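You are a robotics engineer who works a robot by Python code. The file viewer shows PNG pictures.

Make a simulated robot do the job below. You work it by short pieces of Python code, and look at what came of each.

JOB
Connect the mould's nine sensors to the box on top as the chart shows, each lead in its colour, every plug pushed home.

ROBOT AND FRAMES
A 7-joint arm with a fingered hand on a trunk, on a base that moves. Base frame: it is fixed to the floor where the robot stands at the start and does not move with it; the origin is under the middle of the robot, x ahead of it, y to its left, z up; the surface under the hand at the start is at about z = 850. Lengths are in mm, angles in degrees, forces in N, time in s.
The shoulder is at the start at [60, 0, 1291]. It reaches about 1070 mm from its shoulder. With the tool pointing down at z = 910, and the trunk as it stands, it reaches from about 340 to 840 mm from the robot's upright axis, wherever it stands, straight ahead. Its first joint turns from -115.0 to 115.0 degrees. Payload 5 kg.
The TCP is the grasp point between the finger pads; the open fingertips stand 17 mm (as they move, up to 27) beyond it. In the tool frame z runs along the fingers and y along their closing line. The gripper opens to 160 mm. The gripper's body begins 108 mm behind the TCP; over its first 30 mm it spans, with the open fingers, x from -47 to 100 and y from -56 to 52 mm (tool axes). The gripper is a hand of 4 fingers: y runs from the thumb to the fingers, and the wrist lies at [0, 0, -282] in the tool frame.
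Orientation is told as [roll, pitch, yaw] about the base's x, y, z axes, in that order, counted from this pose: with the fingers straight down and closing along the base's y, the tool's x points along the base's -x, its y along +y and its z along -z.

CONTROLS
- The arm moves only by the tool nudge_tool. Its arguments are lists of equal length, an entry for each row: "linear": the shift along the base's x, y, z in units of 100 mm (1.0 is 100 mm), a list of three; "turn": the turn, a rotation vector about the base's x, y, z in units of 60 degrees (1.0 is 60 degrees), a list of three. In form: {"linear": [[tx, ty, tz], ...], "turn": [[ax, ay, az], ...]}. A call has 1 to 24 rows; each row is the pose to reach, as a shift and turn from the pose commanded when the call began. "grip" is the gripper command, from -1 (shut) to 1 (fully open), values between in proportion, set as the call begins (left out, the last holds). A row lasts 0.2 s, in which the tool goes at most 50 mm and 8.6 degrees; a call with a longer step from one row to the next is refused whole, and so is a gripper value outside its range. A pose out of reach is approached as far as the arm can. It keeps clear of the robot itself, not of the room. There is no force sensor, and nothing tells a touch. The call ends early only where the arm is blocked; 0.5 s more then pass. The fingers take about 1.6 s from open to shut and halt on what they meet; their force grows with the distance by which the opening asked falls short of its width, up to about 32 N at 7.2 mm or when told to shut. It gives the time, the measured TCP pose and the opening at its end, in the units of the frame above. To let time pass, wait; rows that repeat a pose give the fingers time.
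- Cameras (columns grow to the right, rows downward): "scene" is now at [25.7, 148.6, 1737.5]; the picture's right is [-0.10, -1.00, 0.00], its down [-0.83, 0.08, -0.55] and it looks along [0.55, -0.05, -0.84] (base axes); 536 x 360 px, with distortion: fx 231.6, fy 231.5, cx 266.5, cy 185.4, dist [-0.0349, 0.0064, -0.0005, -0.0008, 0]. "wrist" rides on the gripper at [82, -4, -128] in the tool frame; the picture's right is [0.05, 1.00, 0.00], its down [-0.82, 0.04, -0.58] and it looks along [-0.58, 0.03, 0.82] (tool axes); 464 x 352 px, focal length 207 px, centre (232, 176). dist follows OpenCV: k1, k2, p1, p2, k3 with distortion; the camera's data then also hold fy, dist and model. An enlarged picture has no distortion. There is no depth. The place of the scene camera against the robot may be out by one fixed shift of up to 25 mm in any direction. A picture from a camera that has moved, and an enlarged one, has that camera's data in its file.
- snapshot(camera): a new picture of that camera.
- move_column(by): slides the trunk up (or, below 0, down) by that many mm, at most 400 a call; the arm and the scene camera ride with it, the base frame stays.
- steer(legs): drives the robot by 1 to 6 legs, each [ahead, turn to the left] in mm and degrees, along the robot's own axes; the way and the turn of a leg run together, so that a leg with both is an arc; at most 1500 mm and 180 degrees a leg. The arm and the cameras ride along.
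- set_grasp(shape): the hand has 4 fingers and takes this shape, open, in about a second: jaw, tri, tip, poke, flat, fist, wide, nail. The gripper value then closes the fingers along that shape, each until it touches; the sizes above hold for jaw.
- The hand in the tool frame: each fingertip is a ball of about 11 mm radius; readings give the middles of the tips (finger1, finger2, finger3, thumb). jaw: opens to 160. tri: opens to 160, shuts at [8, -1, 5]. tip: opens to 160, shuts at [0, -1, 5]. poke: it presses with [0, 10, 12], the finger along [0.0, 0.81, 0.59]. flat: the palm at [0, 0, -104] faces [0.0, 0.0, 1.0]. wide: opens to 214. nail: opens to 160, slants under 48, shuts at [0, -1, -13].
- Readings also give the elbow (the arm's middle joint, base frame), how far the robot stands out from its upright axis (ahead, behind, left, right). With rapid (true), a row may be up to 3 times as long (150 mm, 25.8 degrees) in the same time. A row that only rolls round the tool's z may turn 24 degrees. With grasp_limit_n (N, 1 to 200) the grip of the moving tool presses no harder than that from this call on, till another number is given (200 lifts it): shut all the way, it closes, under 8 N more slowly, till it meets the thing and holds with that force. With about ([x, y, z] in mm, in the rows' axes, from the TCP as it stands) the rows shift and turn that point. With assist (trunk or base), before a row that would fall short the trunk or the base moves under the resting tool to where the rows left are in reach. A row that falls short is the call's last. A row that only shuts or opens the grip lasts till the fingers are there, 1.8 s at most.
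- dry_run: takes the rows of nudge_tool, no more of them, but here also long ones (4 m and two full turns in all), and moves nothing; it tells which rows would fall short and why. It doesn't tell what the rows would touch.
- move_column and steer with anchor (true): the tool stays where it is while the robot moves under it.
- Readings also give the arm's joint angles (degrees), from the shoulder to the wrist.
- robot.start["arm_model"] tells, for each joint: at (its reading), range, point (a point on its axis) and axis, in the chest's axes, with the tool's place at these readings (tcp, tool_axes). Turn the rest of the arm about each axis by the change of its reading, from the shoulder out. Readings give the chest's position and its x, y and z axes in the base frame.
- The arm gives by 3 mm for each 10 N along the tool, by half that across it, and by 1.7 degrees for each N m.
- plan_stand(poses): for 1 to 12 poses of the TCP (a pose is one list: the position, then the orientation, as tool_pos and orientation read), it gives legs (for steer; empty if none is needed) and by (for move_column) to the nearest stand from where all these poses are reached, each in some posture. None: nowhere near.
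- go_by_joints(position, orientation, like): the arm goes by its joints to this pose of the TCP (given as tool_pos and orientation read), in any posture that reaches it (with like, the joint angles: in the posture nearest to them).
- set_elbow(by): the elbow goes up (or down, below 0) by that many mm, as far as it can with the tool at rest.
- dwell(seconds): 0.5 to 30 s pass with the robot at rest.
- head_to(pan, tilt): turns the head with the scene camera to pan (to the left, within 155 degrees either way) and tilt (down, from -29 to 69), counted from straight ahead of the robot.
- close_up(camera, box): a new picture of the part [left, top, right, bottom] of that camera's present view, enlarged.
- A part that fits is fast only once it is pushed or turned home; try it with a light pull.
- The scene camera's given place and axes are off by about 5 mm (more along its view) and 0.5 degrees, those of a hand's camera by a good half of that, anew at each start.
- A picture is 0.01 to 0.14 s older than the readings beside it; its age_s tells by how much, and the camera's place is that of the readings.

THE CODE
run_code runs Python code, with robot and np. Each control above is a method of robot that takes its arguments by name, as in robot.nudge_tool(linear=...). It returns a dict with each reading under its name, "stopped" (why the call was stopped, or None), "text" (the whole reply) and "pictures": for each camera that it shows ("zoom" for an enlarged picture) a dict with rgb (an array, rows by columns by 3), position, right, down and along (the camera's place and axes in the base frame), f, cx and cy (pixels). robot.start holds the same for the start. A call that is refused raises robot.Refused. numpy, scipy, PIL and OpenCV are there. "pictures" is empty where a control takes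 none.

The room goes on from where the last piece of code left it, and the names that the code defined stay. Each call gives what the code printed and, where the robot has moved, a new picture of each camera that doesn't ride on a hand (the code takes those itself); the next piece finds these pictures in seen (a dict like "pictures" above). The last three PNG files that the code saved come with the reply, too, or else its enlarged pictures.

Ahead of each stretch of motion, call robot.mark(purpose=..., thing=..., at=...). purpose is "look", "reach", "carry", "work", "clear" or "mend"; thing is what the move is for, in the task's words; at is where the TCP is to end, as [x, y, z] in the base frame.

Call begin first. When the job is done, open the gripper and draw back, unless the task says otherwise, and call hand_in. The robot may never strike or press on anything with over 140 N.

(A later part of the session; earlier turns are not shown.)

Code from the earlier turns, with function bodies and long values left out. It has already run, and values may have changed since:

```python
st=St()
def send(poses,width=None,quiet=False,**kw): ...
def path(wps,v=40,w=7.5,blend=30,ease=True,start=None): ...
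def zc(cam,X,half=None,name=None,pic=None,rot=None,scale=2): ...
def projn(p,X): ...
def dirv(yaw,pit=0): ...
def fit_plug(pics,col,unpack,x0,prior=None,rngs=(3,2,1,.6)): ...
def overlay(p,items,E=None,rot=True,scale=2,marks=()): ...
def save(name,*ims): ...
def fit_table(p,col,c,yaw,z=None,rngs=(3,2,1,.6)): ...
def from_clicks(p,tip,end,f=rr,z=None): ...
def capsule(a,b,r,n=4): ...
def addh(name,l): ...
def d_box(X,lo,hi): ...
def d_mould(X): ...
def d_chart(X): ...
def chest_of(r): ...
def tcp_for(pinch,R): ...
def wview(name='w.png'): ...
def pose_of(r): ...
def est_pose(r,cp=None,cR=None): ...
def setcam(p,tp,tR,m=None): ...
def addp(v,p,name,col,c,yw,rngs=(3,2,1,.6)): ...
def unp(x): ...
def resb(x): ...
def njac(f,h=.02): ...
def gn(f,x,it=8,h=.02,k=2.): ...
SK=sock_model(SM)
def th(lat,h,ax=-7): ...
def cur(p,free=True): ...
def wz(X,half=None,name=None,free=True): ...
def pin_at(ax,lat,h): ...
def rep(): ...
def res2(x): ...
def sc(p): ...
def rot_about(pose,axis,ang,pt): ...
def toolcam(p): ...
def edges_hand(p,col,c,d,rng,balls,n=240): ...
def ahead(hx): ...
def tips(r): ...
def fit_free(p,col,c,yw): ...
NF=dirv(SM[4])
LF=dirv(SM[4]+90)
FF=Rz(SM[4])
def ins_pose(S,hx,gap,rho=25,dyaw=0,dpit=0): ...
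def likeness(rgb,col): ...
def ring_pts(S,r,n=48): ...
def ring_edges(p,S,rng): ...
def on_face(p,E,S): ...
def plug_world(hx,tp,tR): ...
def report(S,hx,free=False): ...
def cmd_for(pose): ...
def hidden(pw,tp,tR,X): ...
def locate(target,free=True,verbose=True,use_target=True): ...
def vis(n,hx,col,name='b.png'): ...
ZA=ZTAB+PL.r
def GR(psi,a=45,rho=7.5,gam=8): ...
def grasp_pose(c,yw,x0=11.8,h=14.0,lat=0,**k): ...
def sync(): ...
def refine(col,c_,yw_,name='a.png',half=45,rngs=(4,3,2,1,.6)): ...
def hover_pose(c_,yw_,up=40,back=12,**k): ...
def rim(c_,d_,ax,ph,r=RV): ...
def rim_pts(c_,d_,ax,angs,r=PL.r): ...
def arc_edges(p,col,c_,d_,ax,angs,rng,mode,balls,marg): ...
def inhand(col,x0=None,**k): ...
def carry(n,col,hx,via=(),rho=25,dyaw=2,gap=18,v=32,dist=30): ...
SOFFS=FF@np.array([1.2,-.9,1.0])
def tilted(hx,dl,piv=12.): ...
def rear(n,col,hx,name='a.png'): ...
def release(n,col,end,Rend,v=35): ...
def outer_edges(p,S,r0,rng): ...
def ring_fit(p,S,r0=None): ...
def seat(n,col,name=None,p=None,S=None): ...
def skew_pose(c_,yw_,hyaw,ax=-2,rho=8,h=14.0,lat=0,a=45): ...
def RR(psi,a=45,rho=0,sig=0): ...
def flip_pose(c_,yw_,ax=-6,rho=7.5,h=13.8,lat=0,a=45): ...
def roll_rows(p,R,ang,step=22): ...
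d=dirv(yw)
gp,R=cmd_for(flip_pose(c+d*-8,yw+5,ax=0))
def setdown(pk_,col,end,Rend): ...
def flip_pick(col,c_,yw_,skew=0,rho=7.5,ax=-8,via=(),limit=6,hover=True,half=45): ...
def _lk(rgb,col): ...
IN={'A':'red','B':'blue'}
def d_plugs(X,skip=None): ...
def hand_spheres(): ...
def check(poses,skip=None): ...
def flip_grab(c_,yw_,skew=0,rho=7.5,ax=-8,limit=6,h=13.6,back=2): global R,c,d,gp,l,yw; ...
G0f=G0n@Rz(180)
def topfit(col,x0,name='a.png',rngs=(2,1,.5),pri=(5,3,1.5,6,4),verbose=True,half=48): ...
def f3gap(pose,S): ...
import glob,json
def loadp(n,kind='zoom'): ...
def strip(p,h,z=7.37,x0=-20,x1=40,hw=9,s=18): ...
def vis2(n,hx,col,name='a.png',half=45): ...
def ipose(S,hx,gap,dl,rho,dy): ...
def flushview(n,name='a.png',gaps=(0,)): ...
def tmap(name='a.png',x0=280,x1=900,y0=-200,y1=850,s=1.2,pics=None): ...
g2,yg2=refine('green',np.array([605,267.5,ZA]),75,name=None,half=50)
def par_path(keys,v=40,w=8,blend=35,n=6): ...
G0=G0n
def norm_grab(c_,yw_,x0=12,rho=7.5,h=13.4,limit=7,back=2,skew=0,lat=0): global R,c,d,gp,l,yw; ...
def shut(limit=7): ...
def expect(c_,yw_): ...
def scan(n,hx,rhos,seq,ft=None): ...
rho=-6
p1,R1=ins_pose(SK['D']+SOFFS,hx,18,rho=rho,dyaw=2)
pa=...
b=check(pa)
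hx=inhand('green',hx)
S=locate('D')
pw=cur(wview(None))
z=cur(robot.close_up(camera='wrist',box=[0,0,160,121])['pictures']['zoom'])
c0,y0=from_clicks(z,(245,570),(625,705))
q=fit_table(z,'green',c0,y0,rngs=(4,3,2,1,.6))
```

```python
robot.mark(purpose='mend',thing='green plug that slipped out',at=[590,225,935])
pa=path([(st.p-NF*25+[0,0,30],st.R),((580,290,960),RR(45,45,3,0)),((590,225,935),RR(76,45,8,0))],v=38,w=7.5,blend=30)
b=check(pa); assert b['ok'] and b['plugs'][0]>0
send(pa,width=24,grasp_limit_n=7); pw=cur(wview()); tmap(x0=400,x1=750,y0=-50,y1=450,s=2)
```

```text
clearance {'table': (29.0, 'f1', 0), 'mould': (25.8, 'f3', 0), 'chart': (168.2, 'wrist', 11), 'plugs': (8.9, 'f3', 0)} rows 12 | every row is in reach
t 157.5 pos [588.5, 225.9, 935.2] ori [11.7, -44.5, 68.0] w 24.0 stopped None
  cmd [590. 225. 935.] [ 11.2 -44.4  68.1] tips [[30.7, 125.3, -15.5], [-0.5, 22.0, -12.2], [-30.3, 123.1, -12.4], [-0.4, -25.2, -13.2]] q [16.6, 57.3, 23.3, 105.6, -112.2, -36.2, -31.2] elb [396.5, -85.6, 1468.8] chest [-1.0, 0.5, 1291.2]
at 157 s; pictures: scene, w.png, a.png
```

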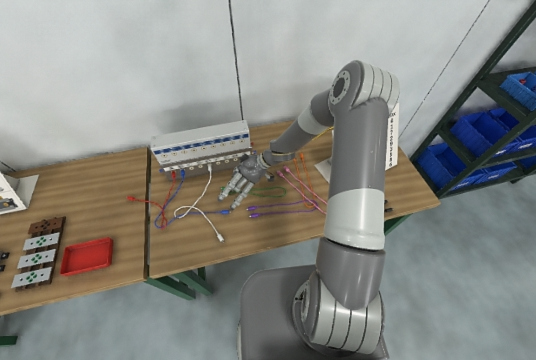

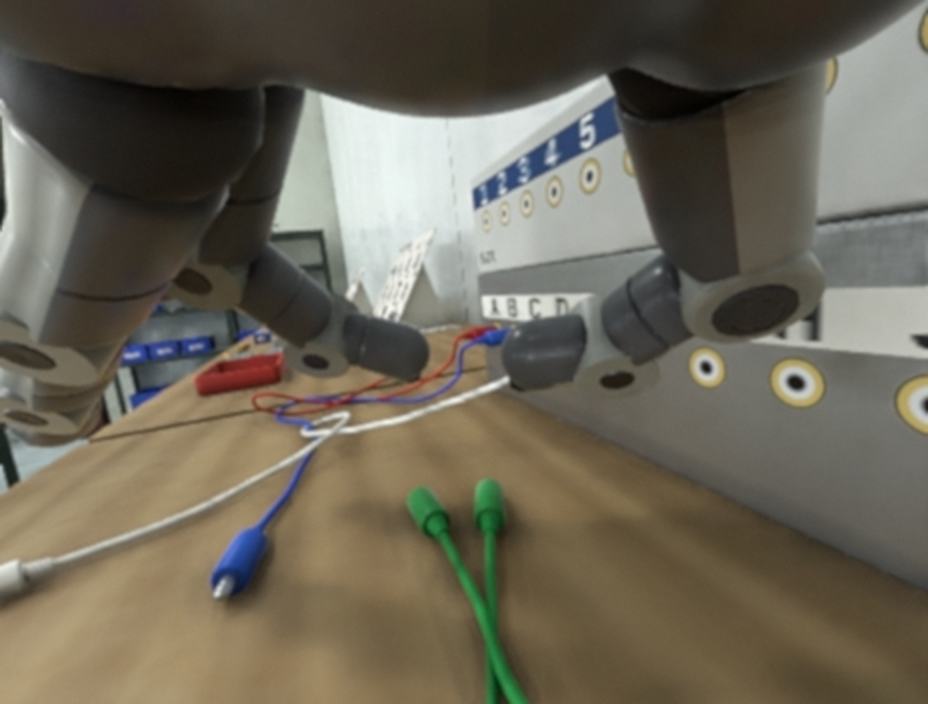

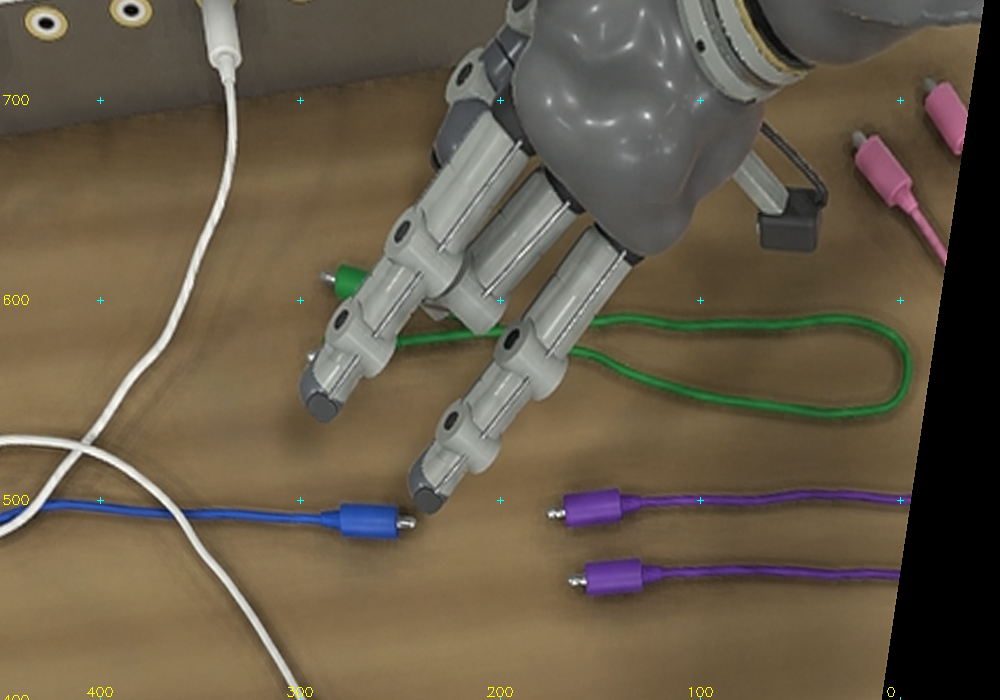

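```python
c0,y0=from_clicks(pw,(421,495),(436,528)); 
g1,yg1=refine('green',np.array([572,272,ZA]),100,name='a.png',half=50)
g2,yg2=refine('green',g2,yg2,name='b.png',half=50)
```

```text
green at [573.1 273.5 856.6] 100.1 moved [ 1.3 -1.4  0. ] res 0.20 101 | free [ 1.3 -0.3 -0.7] 100.2 0.26
green at [603.7 267.4 856.6] 74.8 moved [ 0.7 -0.5  0. ] res 0.22 102 | free [ 0.4  0.  -0.2] 74.8 0.20
at 157 s; pictures: a.png, b.png
```

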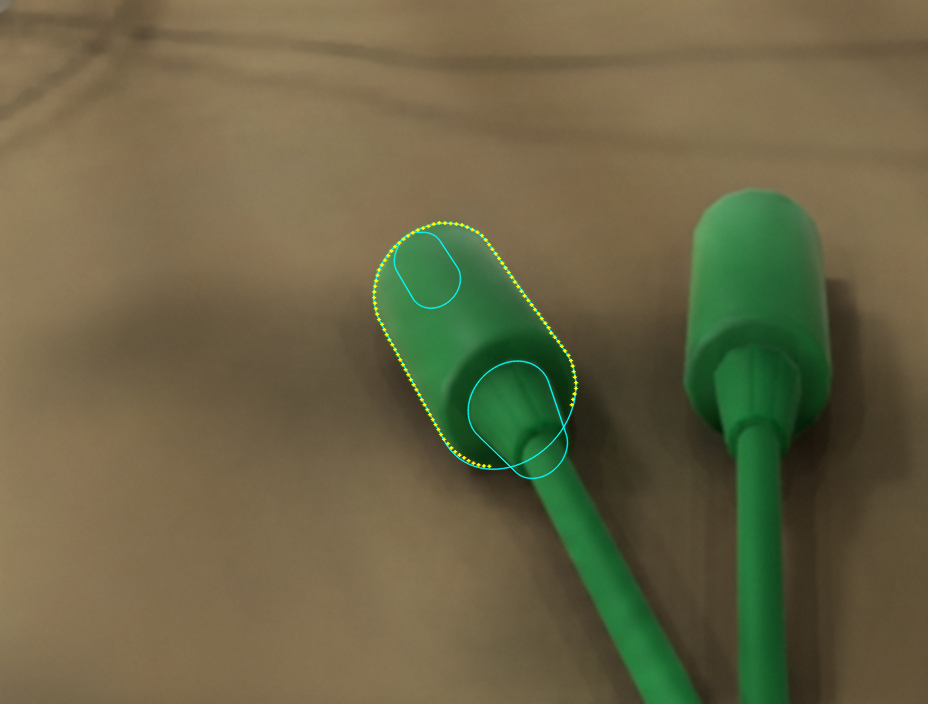

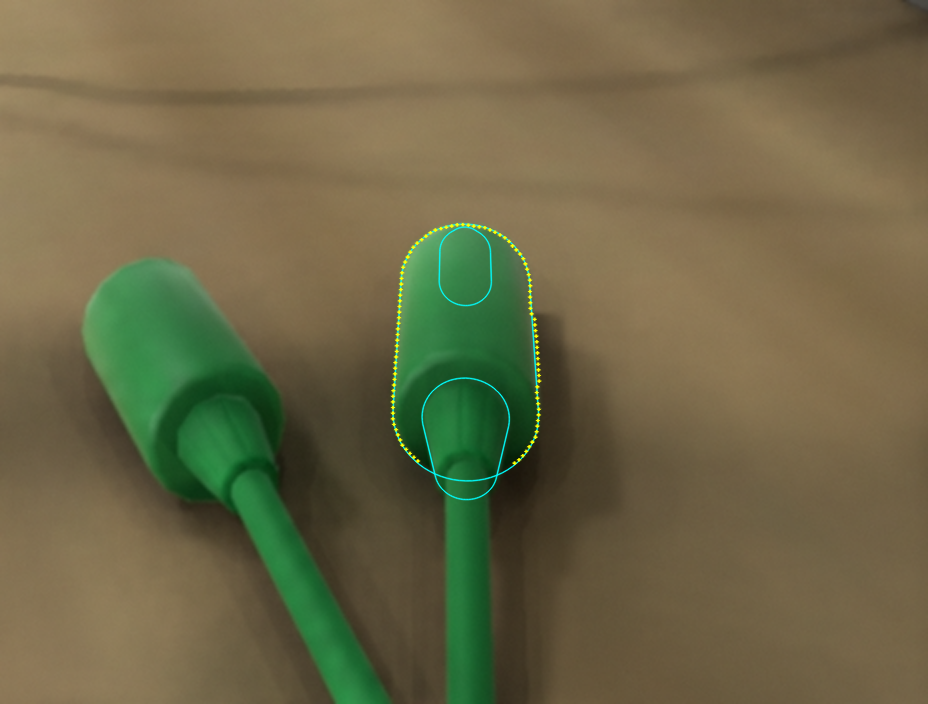

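```python
robot.mark(purpose='reach',thing='green plug',at=list(map(float,grasp_pose(g2,yg2,x0=9.5,gam=0,rho=11)[0])))
sync(); hp_=cmd_for(hover_pose(g2,yg2+3,up=30,back=8,x0=9.5,gam=0,rho=11))
send(path([hp_],v=28),width=18,quiet=True); print(st.last['width'],st.last['fingertips'])
g2,yg2=refine('green',g2,yg2,name=None)
norm_grab(g2,yg2,x0=9.5,rho=11,h=12.6,skew=3,lat=-1)
```

```text
18.9 [[30.7, 125.3, -15.5], [-0.7, 18.8, -12.3], [-29.8, 120.8, -10.7], [-0.2, -23.0, -14.0]]
green at [603.9 269.6 856.6] 74.9 moved [2.2 0.4 0. ] res 0.55 96 | free [-1.7 -0.2  0.6] 75.0 0.35
clearance {'table': (1.9, 'th', 4), 'mould': (38.4, 'th', 4), 'chart': (177.4, 'arm', 0), 'plugs': (81.1, 'th', 1)} rows 5 | every row is in reach
off [-0.5 -0.2  0.6] rot [-0.11, -0.06, -0.03]
tips [[-49.3, 125.9, 22.9], [-19.2, 18.9, 22.5], [-5.0, 119.4, 63.5], [-18.7, -21.1, 15.5]]
at 160 s; pictures: scene, a.png
```

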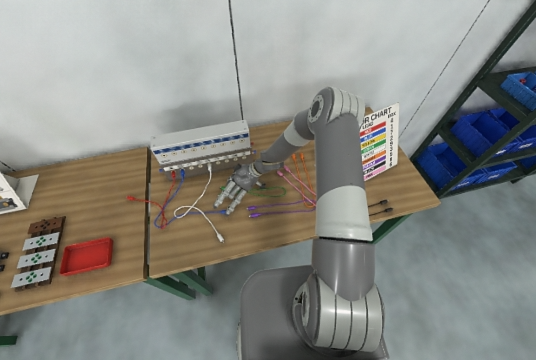

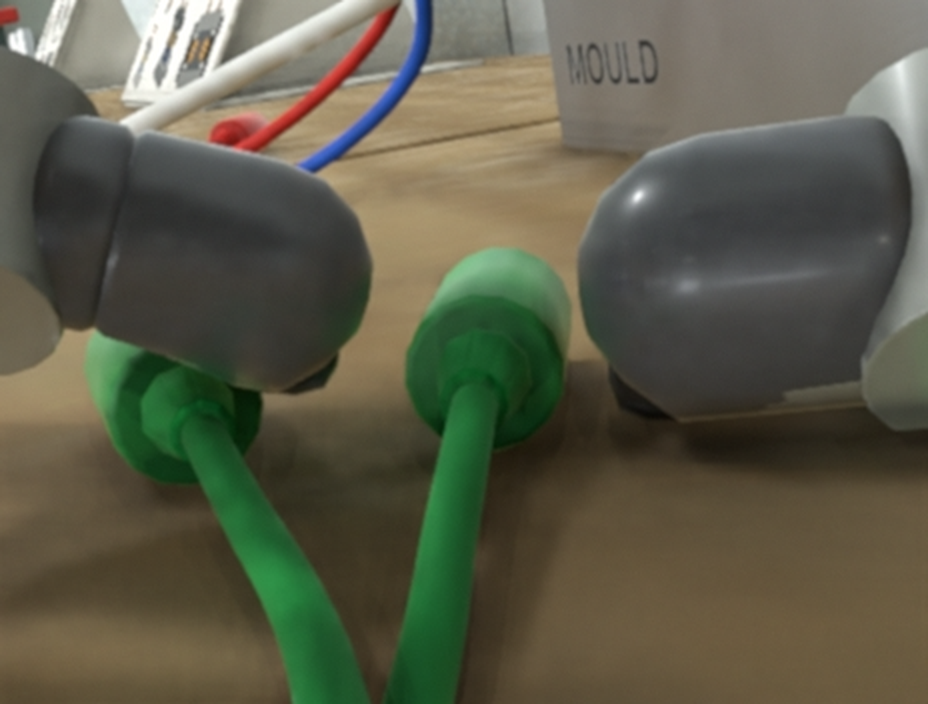

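```python
e_=expect(g2,yg2); print('expected',e_, expect(np.array([603.4,267.1,0]),yg2))
p=toolcam(zc('wrist',st.p+d*5)); un=lambda x:(x[:3],dirv(x[3],x[4]))
x,E,e,n=fit_plug([p],'green',un,e_,prior=lambda x:(x-e_)/[8,8,8,3,.3],rngs=(2,1,.5)); print(x,e,n); save('a.png',overlay(p,[un(x)],E[0]))
```

```text
expected [ 9.9 -3.5 -1.2 -3.   0.4] [ 7.4 -3.5 -1.2 -3.   0.4]
[ 9.2 -3.  -1.2 -2.9  0.6] 0.30025714910541057 92
at 160 s; pictures: a.png
```

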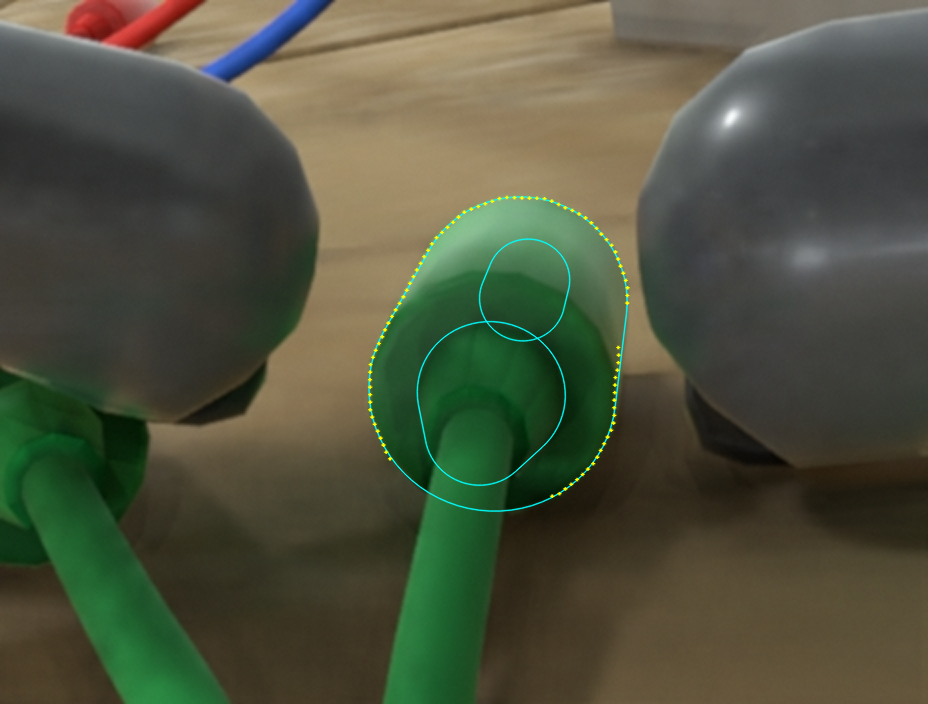

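```python
gp=gp-d*1.3+[0,0,-1.2]
shut(7)
robot.mark(purpose='carry',thing='green plug to socket D',at=list(map(float,SK['D']-NF*35)))
send([(gp+[0,0,7],R),(gp+[0,0,13],R),(gp+[0,0,18],R)],width=0,grasp_limit_n=200,quiet=True); print(st.last['width'])
hx=inhand('green',[11,-3,-1,-1,0])
```

```text
off [-0.1  0.5  1.7] rot [-0.23, -0.08, -0.0]
tips [[-47.1, 124.1, 19.6], [-20.5, 14.5, 20.2], [-1.6, 114.2, 57.1], [-20.2, -16.4, 15.0]]
w 7.2
4.3
in hand [11.15, -2.79, -0.98, -0.4, 1.58] sd [0.35, 0.04, 0.08, 0.17, 0.12] res 0.08 44 20 36
at 163 s; pictures: scene, b.png, a.png
```

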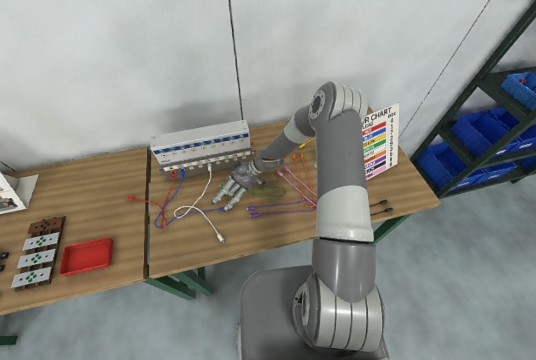

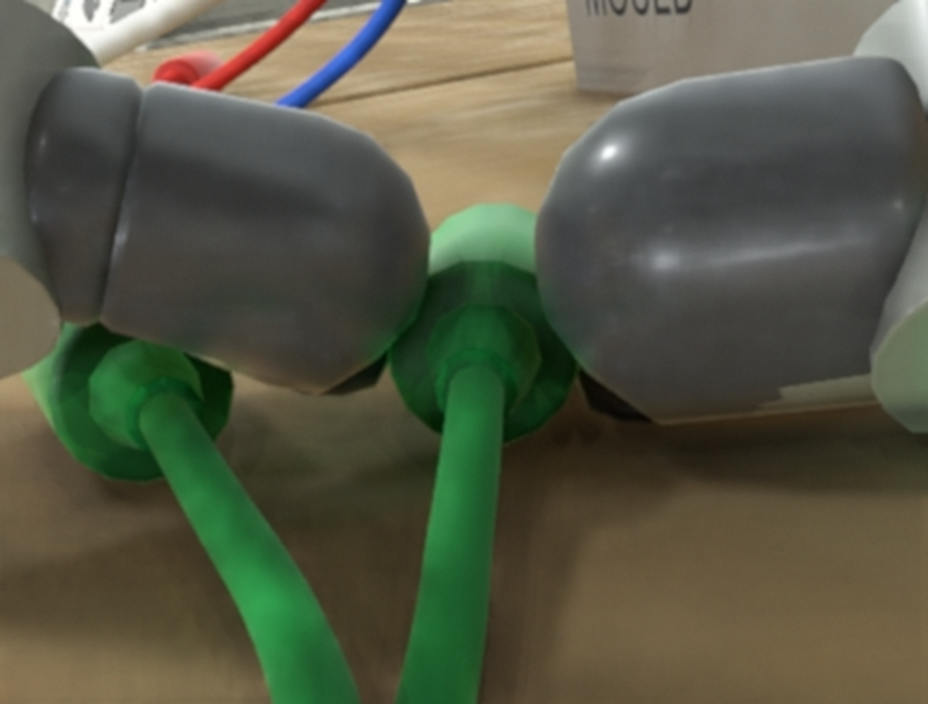

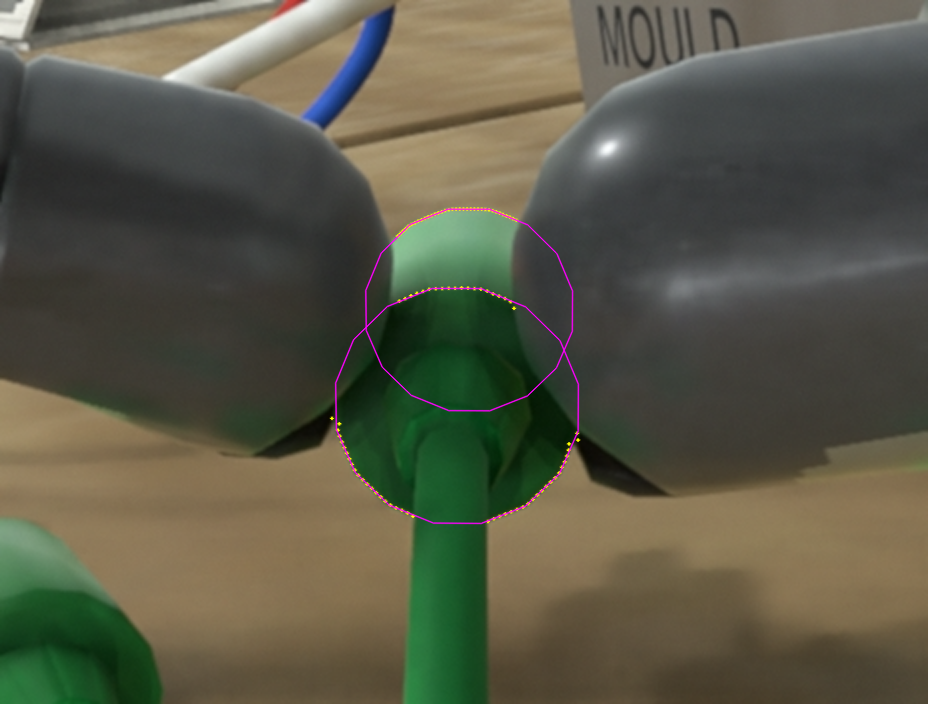

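```python
scan('D',hx,(-11,-8,-5),[(0,0,5),(-4,2,5),(-5.2,12,3.3),(-6,22,2.5),(-10,22,2.5),(-10,26,2.5)])
rho=-9
p1,R1=ins_pose(SK['D']+SOFFS,hx,20,rho=rho,dyaw=2)
pa=path([((605,275,935),RR(62,45,7,0)),((606,335,958),RR(30,45,-2,0)),(p1-NF*16+[0,0,18],R1),(p1,R1)],v=30,w=7,blend=30)
b=check(pa)
```

```text
-11 ['-6.6f3/10.7', '-6.6f3/7.5', '-6.6f3/7.3', '-5.9f3/9.7', '-5.9f3/5.7', '-5.5f3/7.7']
-8 ['-4.7f3/10.7', '-4.3f3/7.5', '-3.0f3/7.3', '-1.6f3/9.7', '-1.6f3/5.7', '-2.1th/7.7']
-5 ['-0.8f3/10.7', '-0.3f3/7.5', '0.3th/7.3', '-1.2th/9.7', '-3.0th/5.7', '-3.9th/7.7']
clearance {'table': (18.1, 'f1', 0), 'mould': (25.2, 'f3', 11), 'chart': (185.5, 'arm', 0), 'plugs': (-2.8, 'f3', 11)} rows 12 | every row is in reach
at 163 s; pictures: scene
```

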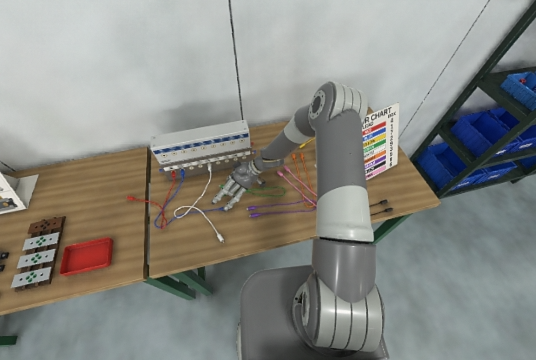

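```python
print(st.last['fingertips'])
def clear_at(n,hx,g_,dl,rho_,dy,HS_,HN_):
    sg=-1 if G0 is G0f else 1
    p,Rr=ipose(SK[n]+SOFFS,hx,g_,dl,rho_*sg,dy*sg); X=p+HS_[:,:3]@Rr.T; dd=d_plugs(X,n)-HS_[:,3]
    return {k:round(float(dd[HN_==k].min()),1) for k in('f1','f2','f3','th')},round(float((d_mould(X)-HS_[:,3]).min()),1)
HS_,HN_=hand_spheres()
for dl in(0,12,22,30,38):
    for rho_ in(-9,-7,-5,-3): print(dl,rho_,[clear_at('D',hx,-10 if dl>12 else -4,dl,rho_,dy,HS_,HN_) for dy in((0,3) if dl>12 else (4,))])
```

```text
[[29.9, 102.2, 2.1], [0.2, 13.3, -10.9], [-30.2, 104.7, 0.5], [0.2, -18.0, -12.6]]
0 -9 [({'f1': 30.1, 'f2': 25.4, 'f3': -5.9, 'th': 5.0}, 4.9)]
0 -7 [({'f1': 28.4, 'f2': 26.4, 'f3': -3.8, 'th': 3.7}, 4.9)]
0 -5 [({'f1': 26.8, 'f2': 27.5, 'f3': -1.0, 'th': 2.4}, 4.9)]
0 -3 [({'f1': 25.2, 'f2': 28.6, 'f3': 2.1, 'th': 1.1}, 4.9)]
12 -9 [({'f1': 31.5, 'f2': 26.8, 'f3': -4.2, 'th': 2.9}, 9.8)]
12 -7 [({'f1': 29.5, 'f2': 27.4, 'f3': -1.3, 'th': 1.7}, 9.8)]
12 -5 [({'f1': 27.5, 'f2': 28.2, 'f3': 1.9, 'th': 0.5}, 9.8)]
12 -3 [({'f1': 25.5, 'f2': 29.1, 'f3': 5.4, 'th': -0.6}, 9.8)]
22 -9 [({'f1': 29.0, 'f2': 20.0, 'f3': -3.9, 'th': 0.1}, 1.0), ({'f1': 29.9, 'f2': 23.8, 'f3': -3.0, 'th': -0.7}, 6.6)]
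22 -7 [({'f1': 26.7, 'f2': 20.4, 'f3': -0.6, 'th': -1.2}, 1.0), ({'f1': 27.5, 'f2': 24.2, 'f3': 0.2, 'th': -2.0}, 6.6)]
22 -5 [({'f1': 23.5, 'f2': 21.0, 'f3': 3.0, 'th': -2.3}, 1.0), ({'f1': 25.2, 'f2': 24.7, 'f3': 3.7, 'th': -3.2}, 6.6)]
22 -3 [({'f1': 19.9, 'f2': 21.6, 'f3': 6.7, 'th': -3.4}, 1.0), ({'f1': 22.8, 'f2': 25.3, 'f3': 7.3, 'th': -4.4}, 6.6)]
30 -9 [({'f1': 30.3, 'f2': 20.8, 'f3': -3.1, 'th': -1.7}, 5.0), ({'f1': 30.7, 'f2': 24.7, 'f3': -2.0, 'th': -2.8}, 10.6)]
30 -7 [({'f1': 27.7, 'f2': 21.0, 'f3': 0.4, 'th': -2.7}, 5.0), ({'f1': 28.2, 'f2': 24.9, 'f3': 1.3, 'th': -3.9}, 10.6)]
30 -5 [({'f1': 24.1, 'f2': 21.2, 'f3': 4.0, 'th': -3.7}, 5.0), ({'f1': 25.7, 'f2': 25.1, 'f3': 4.8, 'th': -5.0}, 10.6)]
30 -3 [({'f1': 20.4, 'f2': 21.6, 'f3': 7.8, 'th': -4.5}, 5.0), ({'f1': 22.5, 'f2': 25.5, 'f3': 8.5, 'th': -6.1}, 10.6)]
38 -9 [({'f1': 30.9, 'f2': 21.9, 'f3': -2.6, 'th': -3.2}, 9.2), ({'f1': 30.7, 'f2': 25.8, 'f3': -1.4, 'th': -4.7}, 14.7)]
38 -7 [({'f1': 28.5, 'f2': 21.7, 'f3': 0.9, 'th': -4.0}, 9.2), ({'f1': 28.2, 'f2': 25.6, 'f3': 2.0, 'th': -5.7}, 14.7)]
38 -5 [({'f1': 24.7, 'f2': 21.7, 'f3': 4.6, 'th': -4.6}, 9.2), ({'f1': 25.7, 'f2': 25.6, 'f3': 5.5, 'th': -6.6}, 14.7)]
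38 -3 [({'f1': 20.9, 'f2': 21.8, 'f3': 8.4, 'th': -5.0}, 9.2), ({'f1': 22.2, 'f2': 25.7, 'f3': 9.2, 'th': -7.3}, 14.7)]
at 163 s; pictures: none, as the robot has not moved
```

```python
def d_plugs(X,skip=None):
    out=np.full(len(X),1e3)
    for n in IN:
        if n==skip: continue
        v=(X-SK[n]-SOFFS)@FF; rad=np.hypot(v[:,1],v[:,2]); ax=-v[:,0]
        for L_,r_ in((28.3,7.4),(31,4.3),(34.5,3.7),(38,3.1)): out=np.minimum(out,np.hypot(np.maximum(rad-r_,0),np.maximum(ax-L_,0))+np.minimum(np.maximum(rad-r_,ax-L_),0))
    return out
def best_at(n,hx,g_,dls,rhos,dys,top=3):
    HS_,HN_=hand_spheres(); res=[]
    for dl in dls:
        for rho_ in rhos:
            for dy in dys:
                a,m=clear_at(n,hx,g_,dl,rho_,dy,HS_,HN_); res.append((round(min(min(a.values()),m-.7),1),dl,rho_,dy,a,m))
    res.sort(key=lambda r:-r[0]); 
    for r in res[:top]: print(g_,r)
best_at('D',hx,0,[0],np.arange(-8,0,1),[0,2,4,6],2)
best_at('D',hx,-4,[0,3],np.arange(-8,0,1),[0,2,4,6],2)
best_at('D',hx,-10,[0,4,8,12,16,20,24],np.arange(-8,0,1),[0,1,2,3,4,5],6)
```

```text
0 (3.4, 0, np.int64(-2), 2, {'f1': 23.9, 'f2': 29.0, 'f3': 3.5, 'th': 3.4}, 5.1)
0 (2.8, 0, np.int64(-1), 2, {'f1': 22.6, 'f2': 29.4, 'f3': 5.2, 'th': 2.8}, 5.1)
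-4 (1.7, 0, np.int64(-3), 4, {'f1': 25.5, 'f2': 28.8, 'f3': 2.1, 'th': 1.7}, 4.9)
-4 (1.6, 3, np.int64(-3), 2, {'f1': 23.2, 'f2': 26.9, 'f3': 2.6, 'th': 2.0}, 2.3)
-10 (0.1, 12, np.int64(-6), 4, {'f1': 25.5, 'f2': 25.6, 'f3': 0.3, 'th': 0.1}, 3.8)
-10 (-0.0, 12, np.int64(-6), 3, {'f1': 25.2, 'f2': 24.5, 'f3': -0.0, 'th': 0.5}, 2.0)
-10 (-0.1, 12, np.int64(-5), 3, {'f1': 24.2, 'f2': 24.9, 'f3': 1.7, 'th': -0.1}, 2.0)
-10 (-0.2, 8, np.int64(-5), 4, {'f1': 23.9, 'f2': 26.0, 'f3': 1.0, 'th': -0.2}, 2.1)
-10 (-0.2, 16, np.int64(-6), 2, {'f1': 25.6, 'f2': 23.4, 'f3': 0.6, 'th': -0.2}, 1.9)
-10 (-0.3, 4, np.int64(-5), 4, {'f1': 23.4, 'f2': 25.9, 'f3': -0.0, 'th': -0.0}, 0.4)
at 163 s; pictures: none, as the robot has not moved
```

```python
rho=-2
p1,R1=ins_pose(SK['D']+SOFFS,hx,18,rho=rho,dyaw=2)
pa=path([((605,275,935),RR(62,45,7,0)),((606,335,955),RR(30,45,2,0)),(p1-NF*16+[0,0,18],R1),(p1,R1)],v=30,w=7,blend=30)
b=check(pa); assert b['ok'] and b['plugs'][0]>2
r=send(pa); hx=inhand('green',hx); S=locate('D'); report(S,hx,True); sync(); print('ahead',ahead(hx)); wview()
```

```text
clearance {'table': (18.0, 'f1', 0), 'mould': (23.2, 'f3', 11), 'chart': (185.4, 'arm', 0), 'plugs': (5.1, 'f3', 11)} rows 12 | every row is in reach
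t 166.0 pos [644.3, 358.7, 916.0] ori [-2.8, -43.3, 13.2] w 2.1 stopped None
  cmd [645.  360.1 915.4] [ -2.7 -43.4  13.1] tips [[29.9, 93.5, 5.5], [-0.1, 12.0, -11.7], [-29.9, 92.1, 4.8], [0.2, -18.0, -12.3]] q [-46.3, 56.0, -7.7, 104.6, 52.2, -27.9, -99.2] elb [297.5, 239.1, 1475.0] chest [0.1, 0.7, 1290.7]
in hand [10.9, -3.09, -1.14, -0.91, 2.64] sd [0.36, 0.05, 0.08, 0.23, 0.13] res 0.11 45 16 29
socket D shift [1.22, -0.73, 0.37, 0.02, -0.02, 0.14] sd [0.13, 0.04, 0.04] {'D': (15, [-0.8, 0.6]), '2': (12, [-1.3, 0.1]), '3': (7, [-1.1, -0.0]), '4': (14, [-0.8, -0.0]), '5': (48, [-0.6, -0.0]), 'F': (21, [-0.2, 0.6]), 'G': (48, [0.1, 0.6]), 'H': (48, [0.5, 0.6]), '8': (48, [0.4, -0.2]), 'J': (48, [0.9, 0.6])}
tip-socket (in,left,up) [-18.6  -1.2   1. ] yaw 1.6 pitch 1.1 give [-0.4 -0.5  0.1] [-0.03, 0.02, 0.07] w 2.1
ahead [-33.5, -21.7, 10.2, -20.5]
at 166 s; pictures: scene, a.png, w.png
```

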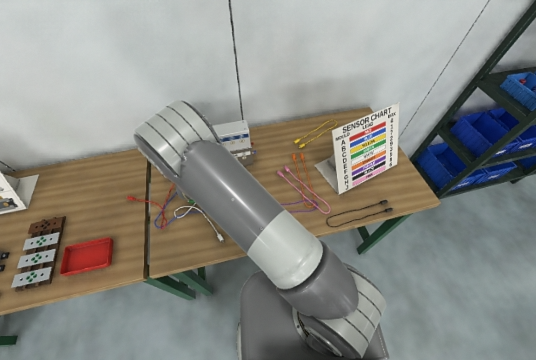

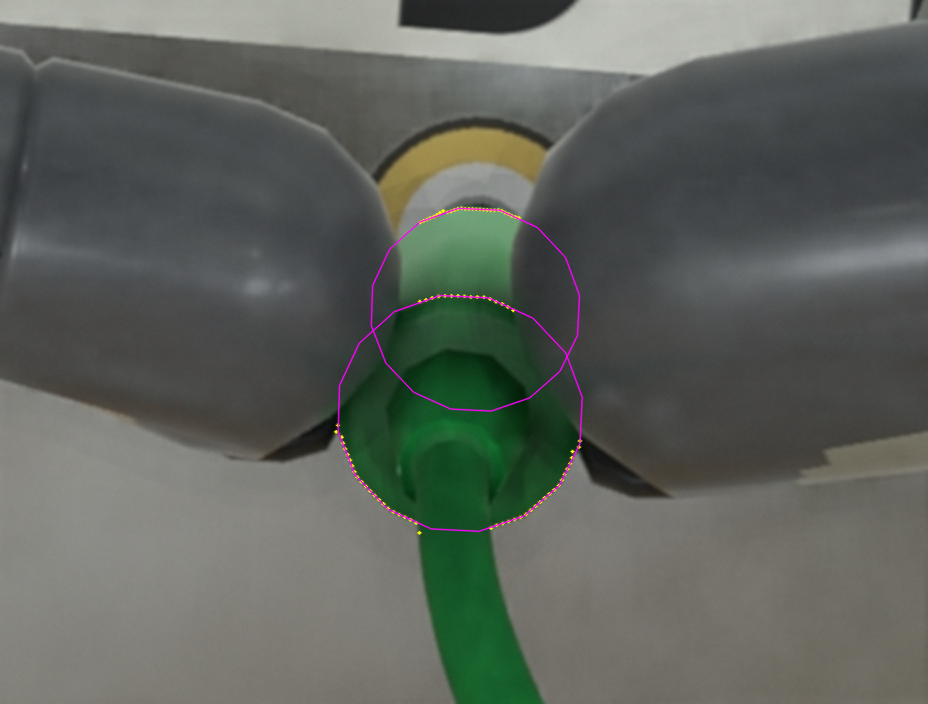

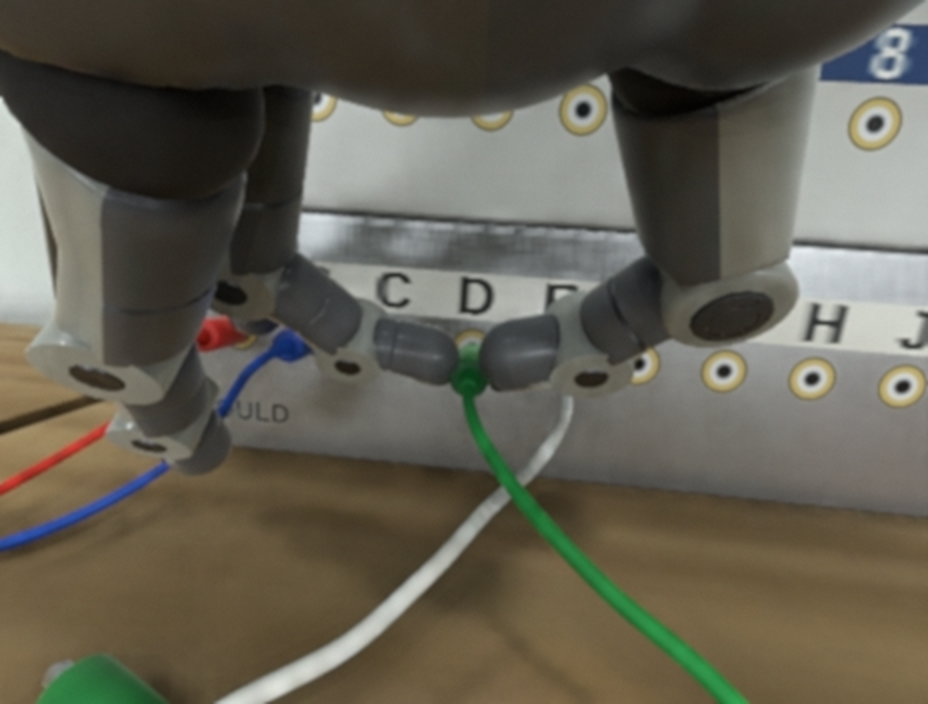

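```python
best_at('D',hx,0,[0],np.arange(-8,2,1),[2,4,6],2)
best_at('D',hx,-4,[0,3],np.arange(-8,2,1),[4,5,6],2)
best_at('D',hx,-5.5,[8,12],np.arange(-10,2,1),[3,4,5,6],2)
best_at('D',hx,-10,[8,12,16,20,24,28],np.arange(-11,0,1),[1,2,3,4,5],6)
```

```text
0 (2.3, 0, np.int64(-2), 4, {'f1': 23.3, 'f2': 32.4, 'f3': 3.2, 'th': 2.3}, 5.4)
0 (2.2, 0, np.int64(-3), 4, {'f1': 24.2, 'f2': 32.0, 'f3': 2.2, 'th': 2.9}, 5.4)
-4 (1.7, 0, np.int64(-3), 5, {'f1': 22.4, 'f2': 31.2, 'f3': 2.0, 'th': 1.7}, 3.1)
-4 (1.7, 3, np.int64(-4), 4, {'f1': 23.0, 'f2': 30.0, 'f3': 2.1, 'th': 2.0}, 2.4)
-5.5 (1.8, 12, np.int64(-7), 3, {'f1': 25.4, 'f2': 27.2, 'f3': 1.8, 'th': 2.2}, 2.6)
-5.5 (1.6, 12, np.int64(-7), 4, {'f1': 25.9, 'f2': 28.4, 'f3': 1.6, 'th': 1.9}, 4.2)
-10 (1.0, 24, np.int64(-11), 3, {'f1': 29.9, 'f2': 25.3, 'f3': 1.0, 'th': 1.1}, 3.2)
-10 (0.9, 24, np.int64(-11), 2, {'f1': 29.7, 'f2': 24.0, 'f3': 1.3, 'th': 1.3}, 1.6)
-10 (0.8, 20, np.int64(-10), 4, {'f1': 28.7, 'f2': 26.3, 'f3': 0.8, 'th': 1.2}, 3.1)
-10 (0.7, 16, np.int64(-9), 4, {'f1': 26.9, 'f2': 26.1, 'f3': 0.8, 'th': 1.0}, 1.4)
-10 (0.7, 20, np.int64(-10), 3, {'f1': 28.5, 'f2': 25.0, 'f3': 1.1, 'th': 1.6}, 1.4)
-10 (0.7, 20, np.int64(-9), 3, {'f1': 27.2, 'f2': 25.2, 'f3': 1.7, 'th': 0.9}, 1.4)
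at 166 s; pictures: none, as the robot has not moved
```

```python
def rows_for(S,hx,seq,lat=0):
    sg=-1 if G0 is G0f else 1
    return [cmd_for(ipose(S+[0,0,s[4] if len(s)>4 else 0]+LF*lat,hx,s[0],s[1],sg*s[3],sg*s[2])) for s in seq]
seq1=[(10,0,3,-2),(3,0,4,-2.5),(0,0,4.5,-2.5),(-2.7,0,5,-3)]
seq2=[(-4,3,5,-4),(-4.8,8,4.3,-5.5),(-5.4,13,3.8,-7),(-5.9,18,3.3,-8.7),(-6.3,22,3,-10)]
b=check(rows_for(S,hx,seq1+seq2+[(-10,22,3,-10)]))
robot.mark(purpose='work',thing='push green plug into socket D',at=list(map(float,SK['D']-NF*25)))
send(rows_for(S,hx,seq1),quiet=True)
h=vis('D',hx,'green')
```

```text
clearance {'table': (9.9, 'f1', 8), 'mould': (1.8, 'f3', 9), 'chart': (446.1, 'th', 2), 'plugs': (0.4, 'th', 9)} rows 10 | every row is in reach
in hand [10.79, -3.18, -1.21, -1.35, 3.11] sd [0.36, 0.04, 0.08, 0.22, 0.13] res 0.1 45 17 29
   tip-socket [ 2.2  0.2 -0.1] yaw 4.4 pitch 0.4 give by sight [-2.   0.5 -0.6] by reading [-1.6 -0.5 -0.1] w 2.3
at 167 s; pictures: scene, b.png
```

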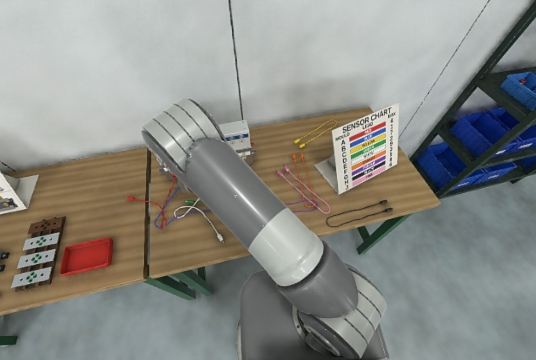

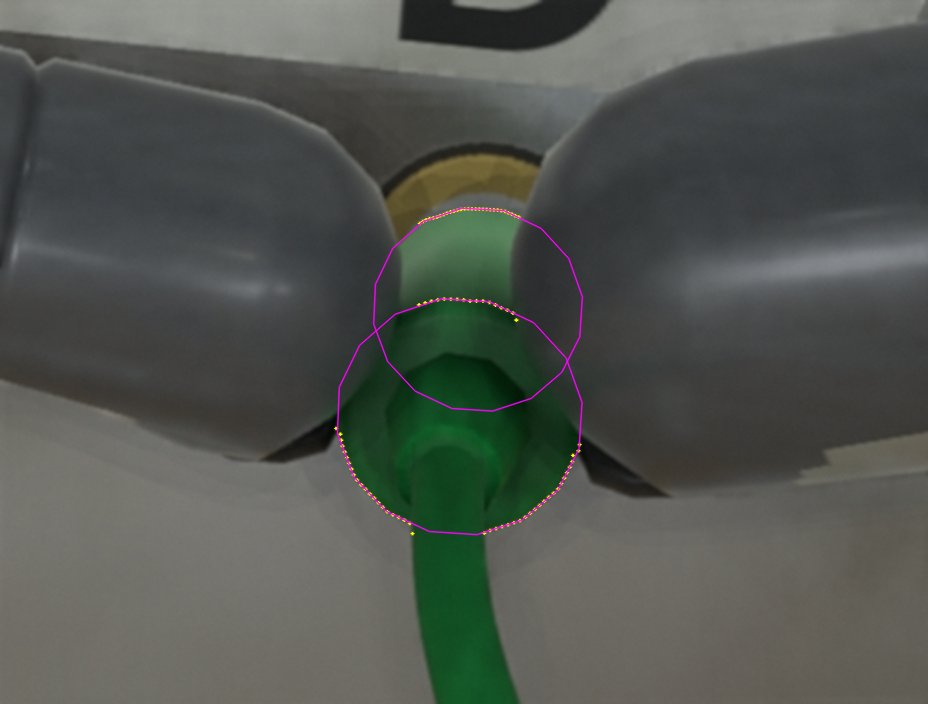

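```python
hx=h.copy()
send(rows_for(S,hx,seq2),quiet=True)
v=rear('D','green',tilted(hx,22,hx[0]-.8),name='b.png')
if abs(v[1])<4 and abs(v[2])<3 and v[0]>-36.2:
    send(rows_for(S,hx,[(-9,22,3,-10,.8),(-12.5,22,3,-10,1.6),(-15.5,22,3,-10,2.2),(-17.5,22,3,-10,2.6)]),quiet=True)
    v=rear('D','green',tilted(hx,22,hx[0]-.8)); wview()
```

```text
rear in hand [-3.4 -3.  -1.6] res 0.36 33 26 | from socket [-33.3  -2.1  -2. ] | give by sight [-3.4  0.3 -1.4] w 1.1 f3 9.5
   rear in hand [-2.9 -2.7 -1.6] res 0.33 28 26 | from socket [-27.2  -0.7  -0.2] | give by sight [-9.   1.3 -2.3] w 1.7 f3 3.8
at 170 s; pictures: scene, b.png, a.png, w.png
```

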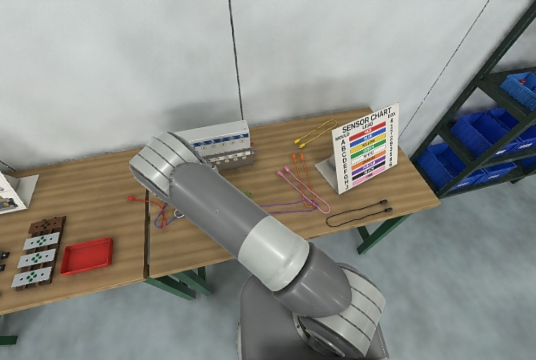

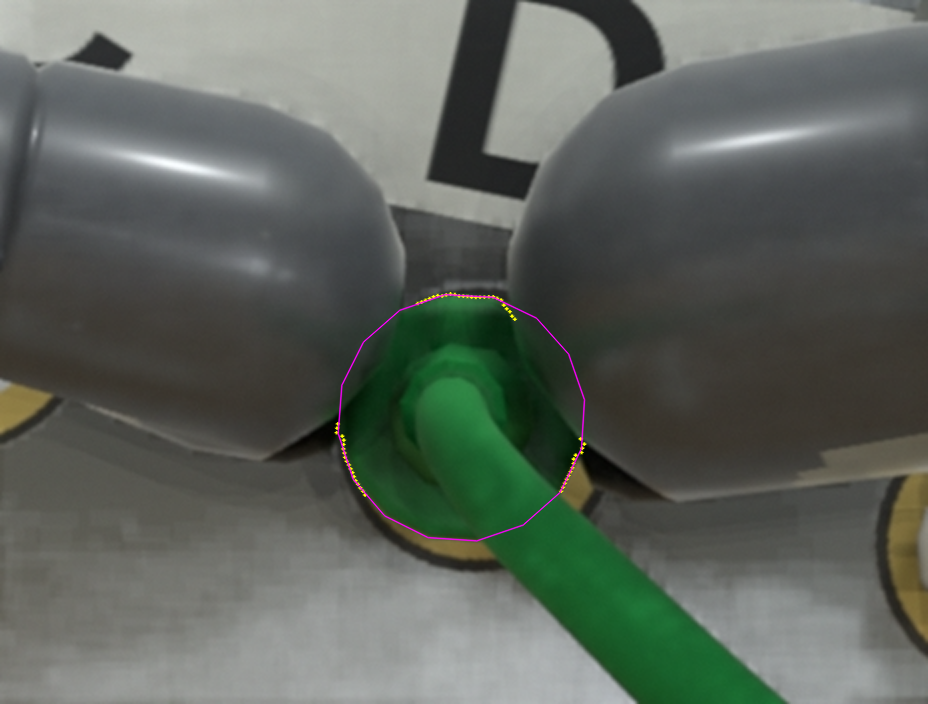

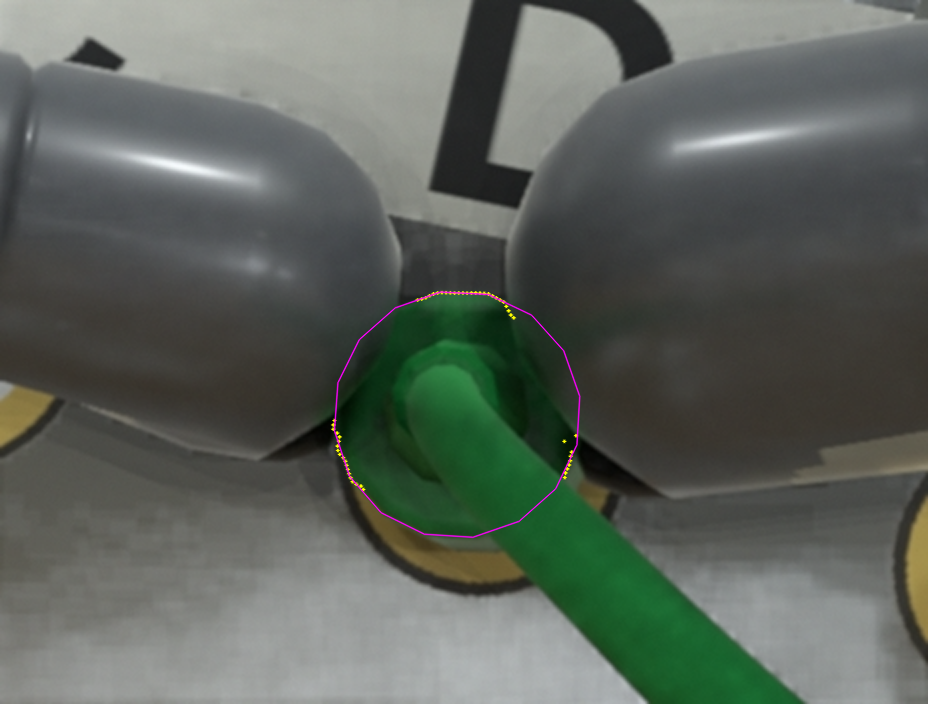

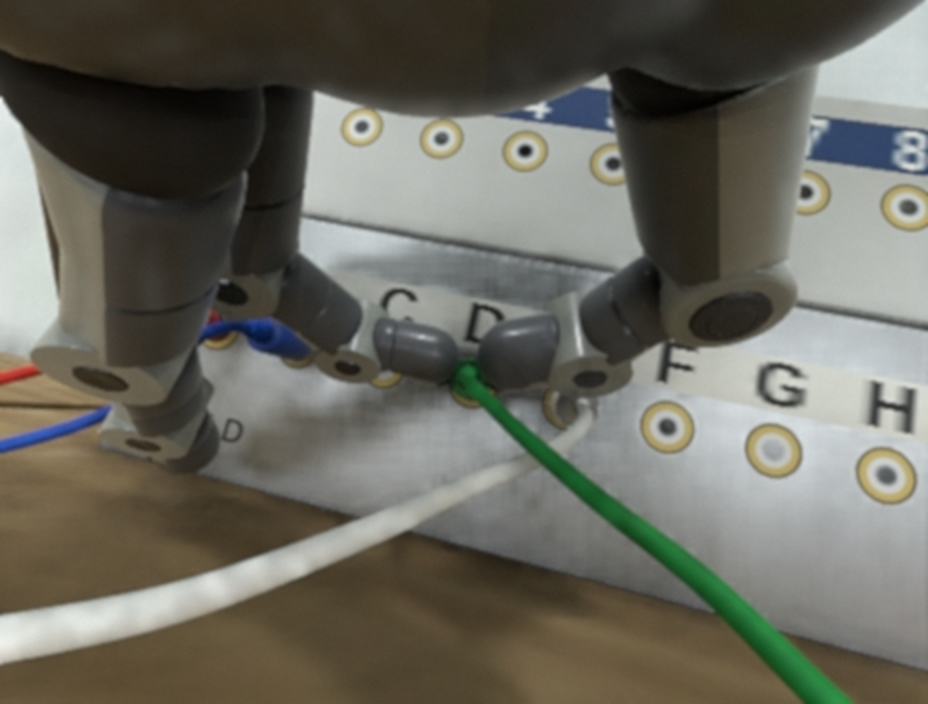

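```python
robot.mark(purpose='work',thing='light pull on green plug in socket D',at=list(map(float,SK['D']-NF*26)))
send(rows_for(S,hx,[(-13.5,22,3,-10,2.0),(-8.6,22,3,-10,1.2)]),quiet=True)
v=rear('D','green',tilted(hx,22,hx[0]-.8),name=None)
fs=sorted(glob.glob('pics/*_scene.json')); print(fs[-4:])
ps=sc(loadp(fs[-3].split('/')[1][:-11],'scene')); tmap('a.png',x0=400,x1=700,y0=200,y1=600,s=2.2,pics=[ps])
```

```text
rear in hand [-5.8 -2.7 -1.5] res 0.67 33 22 | from socket [-30.9  -1.6  -1.3] | give by sight [-1.   0.8 -1.2] w 0.7 f3 4.1
['pics/875_scene.json', 'pics/888_scene.json', 'pics/901_scene.json', 'pics/940_scene.json']
at 172 s; pictures: scene, a.png
```

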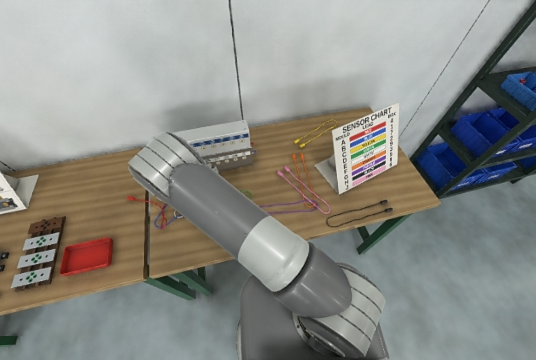

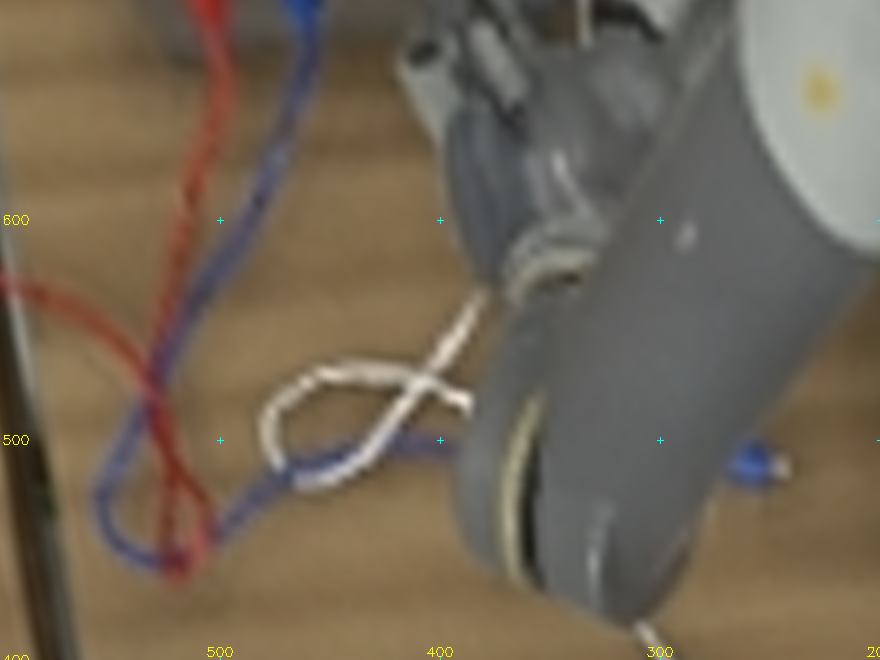

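```python
send(rows_for(S,hx,[(-6.6,22,3,-10,1.2)]),quiet=True)
v=rear('D','green',tilted(hx,22,hx[0]-.8),name='a.png'); print((est_pose(st.last)[0]-st.p)@FF)
```

```text
rear in hand [-2.1 -2.8 -2.3] res 0.21 25 23 | from socket [-27.3  -1.6  -0.7] | give by sight [ 0.8  0.4 -1. ] w 0.2 f3 4.6
[ 1.9 -1.4  1.2]
at 172 s; pictures: scene, a.png
```

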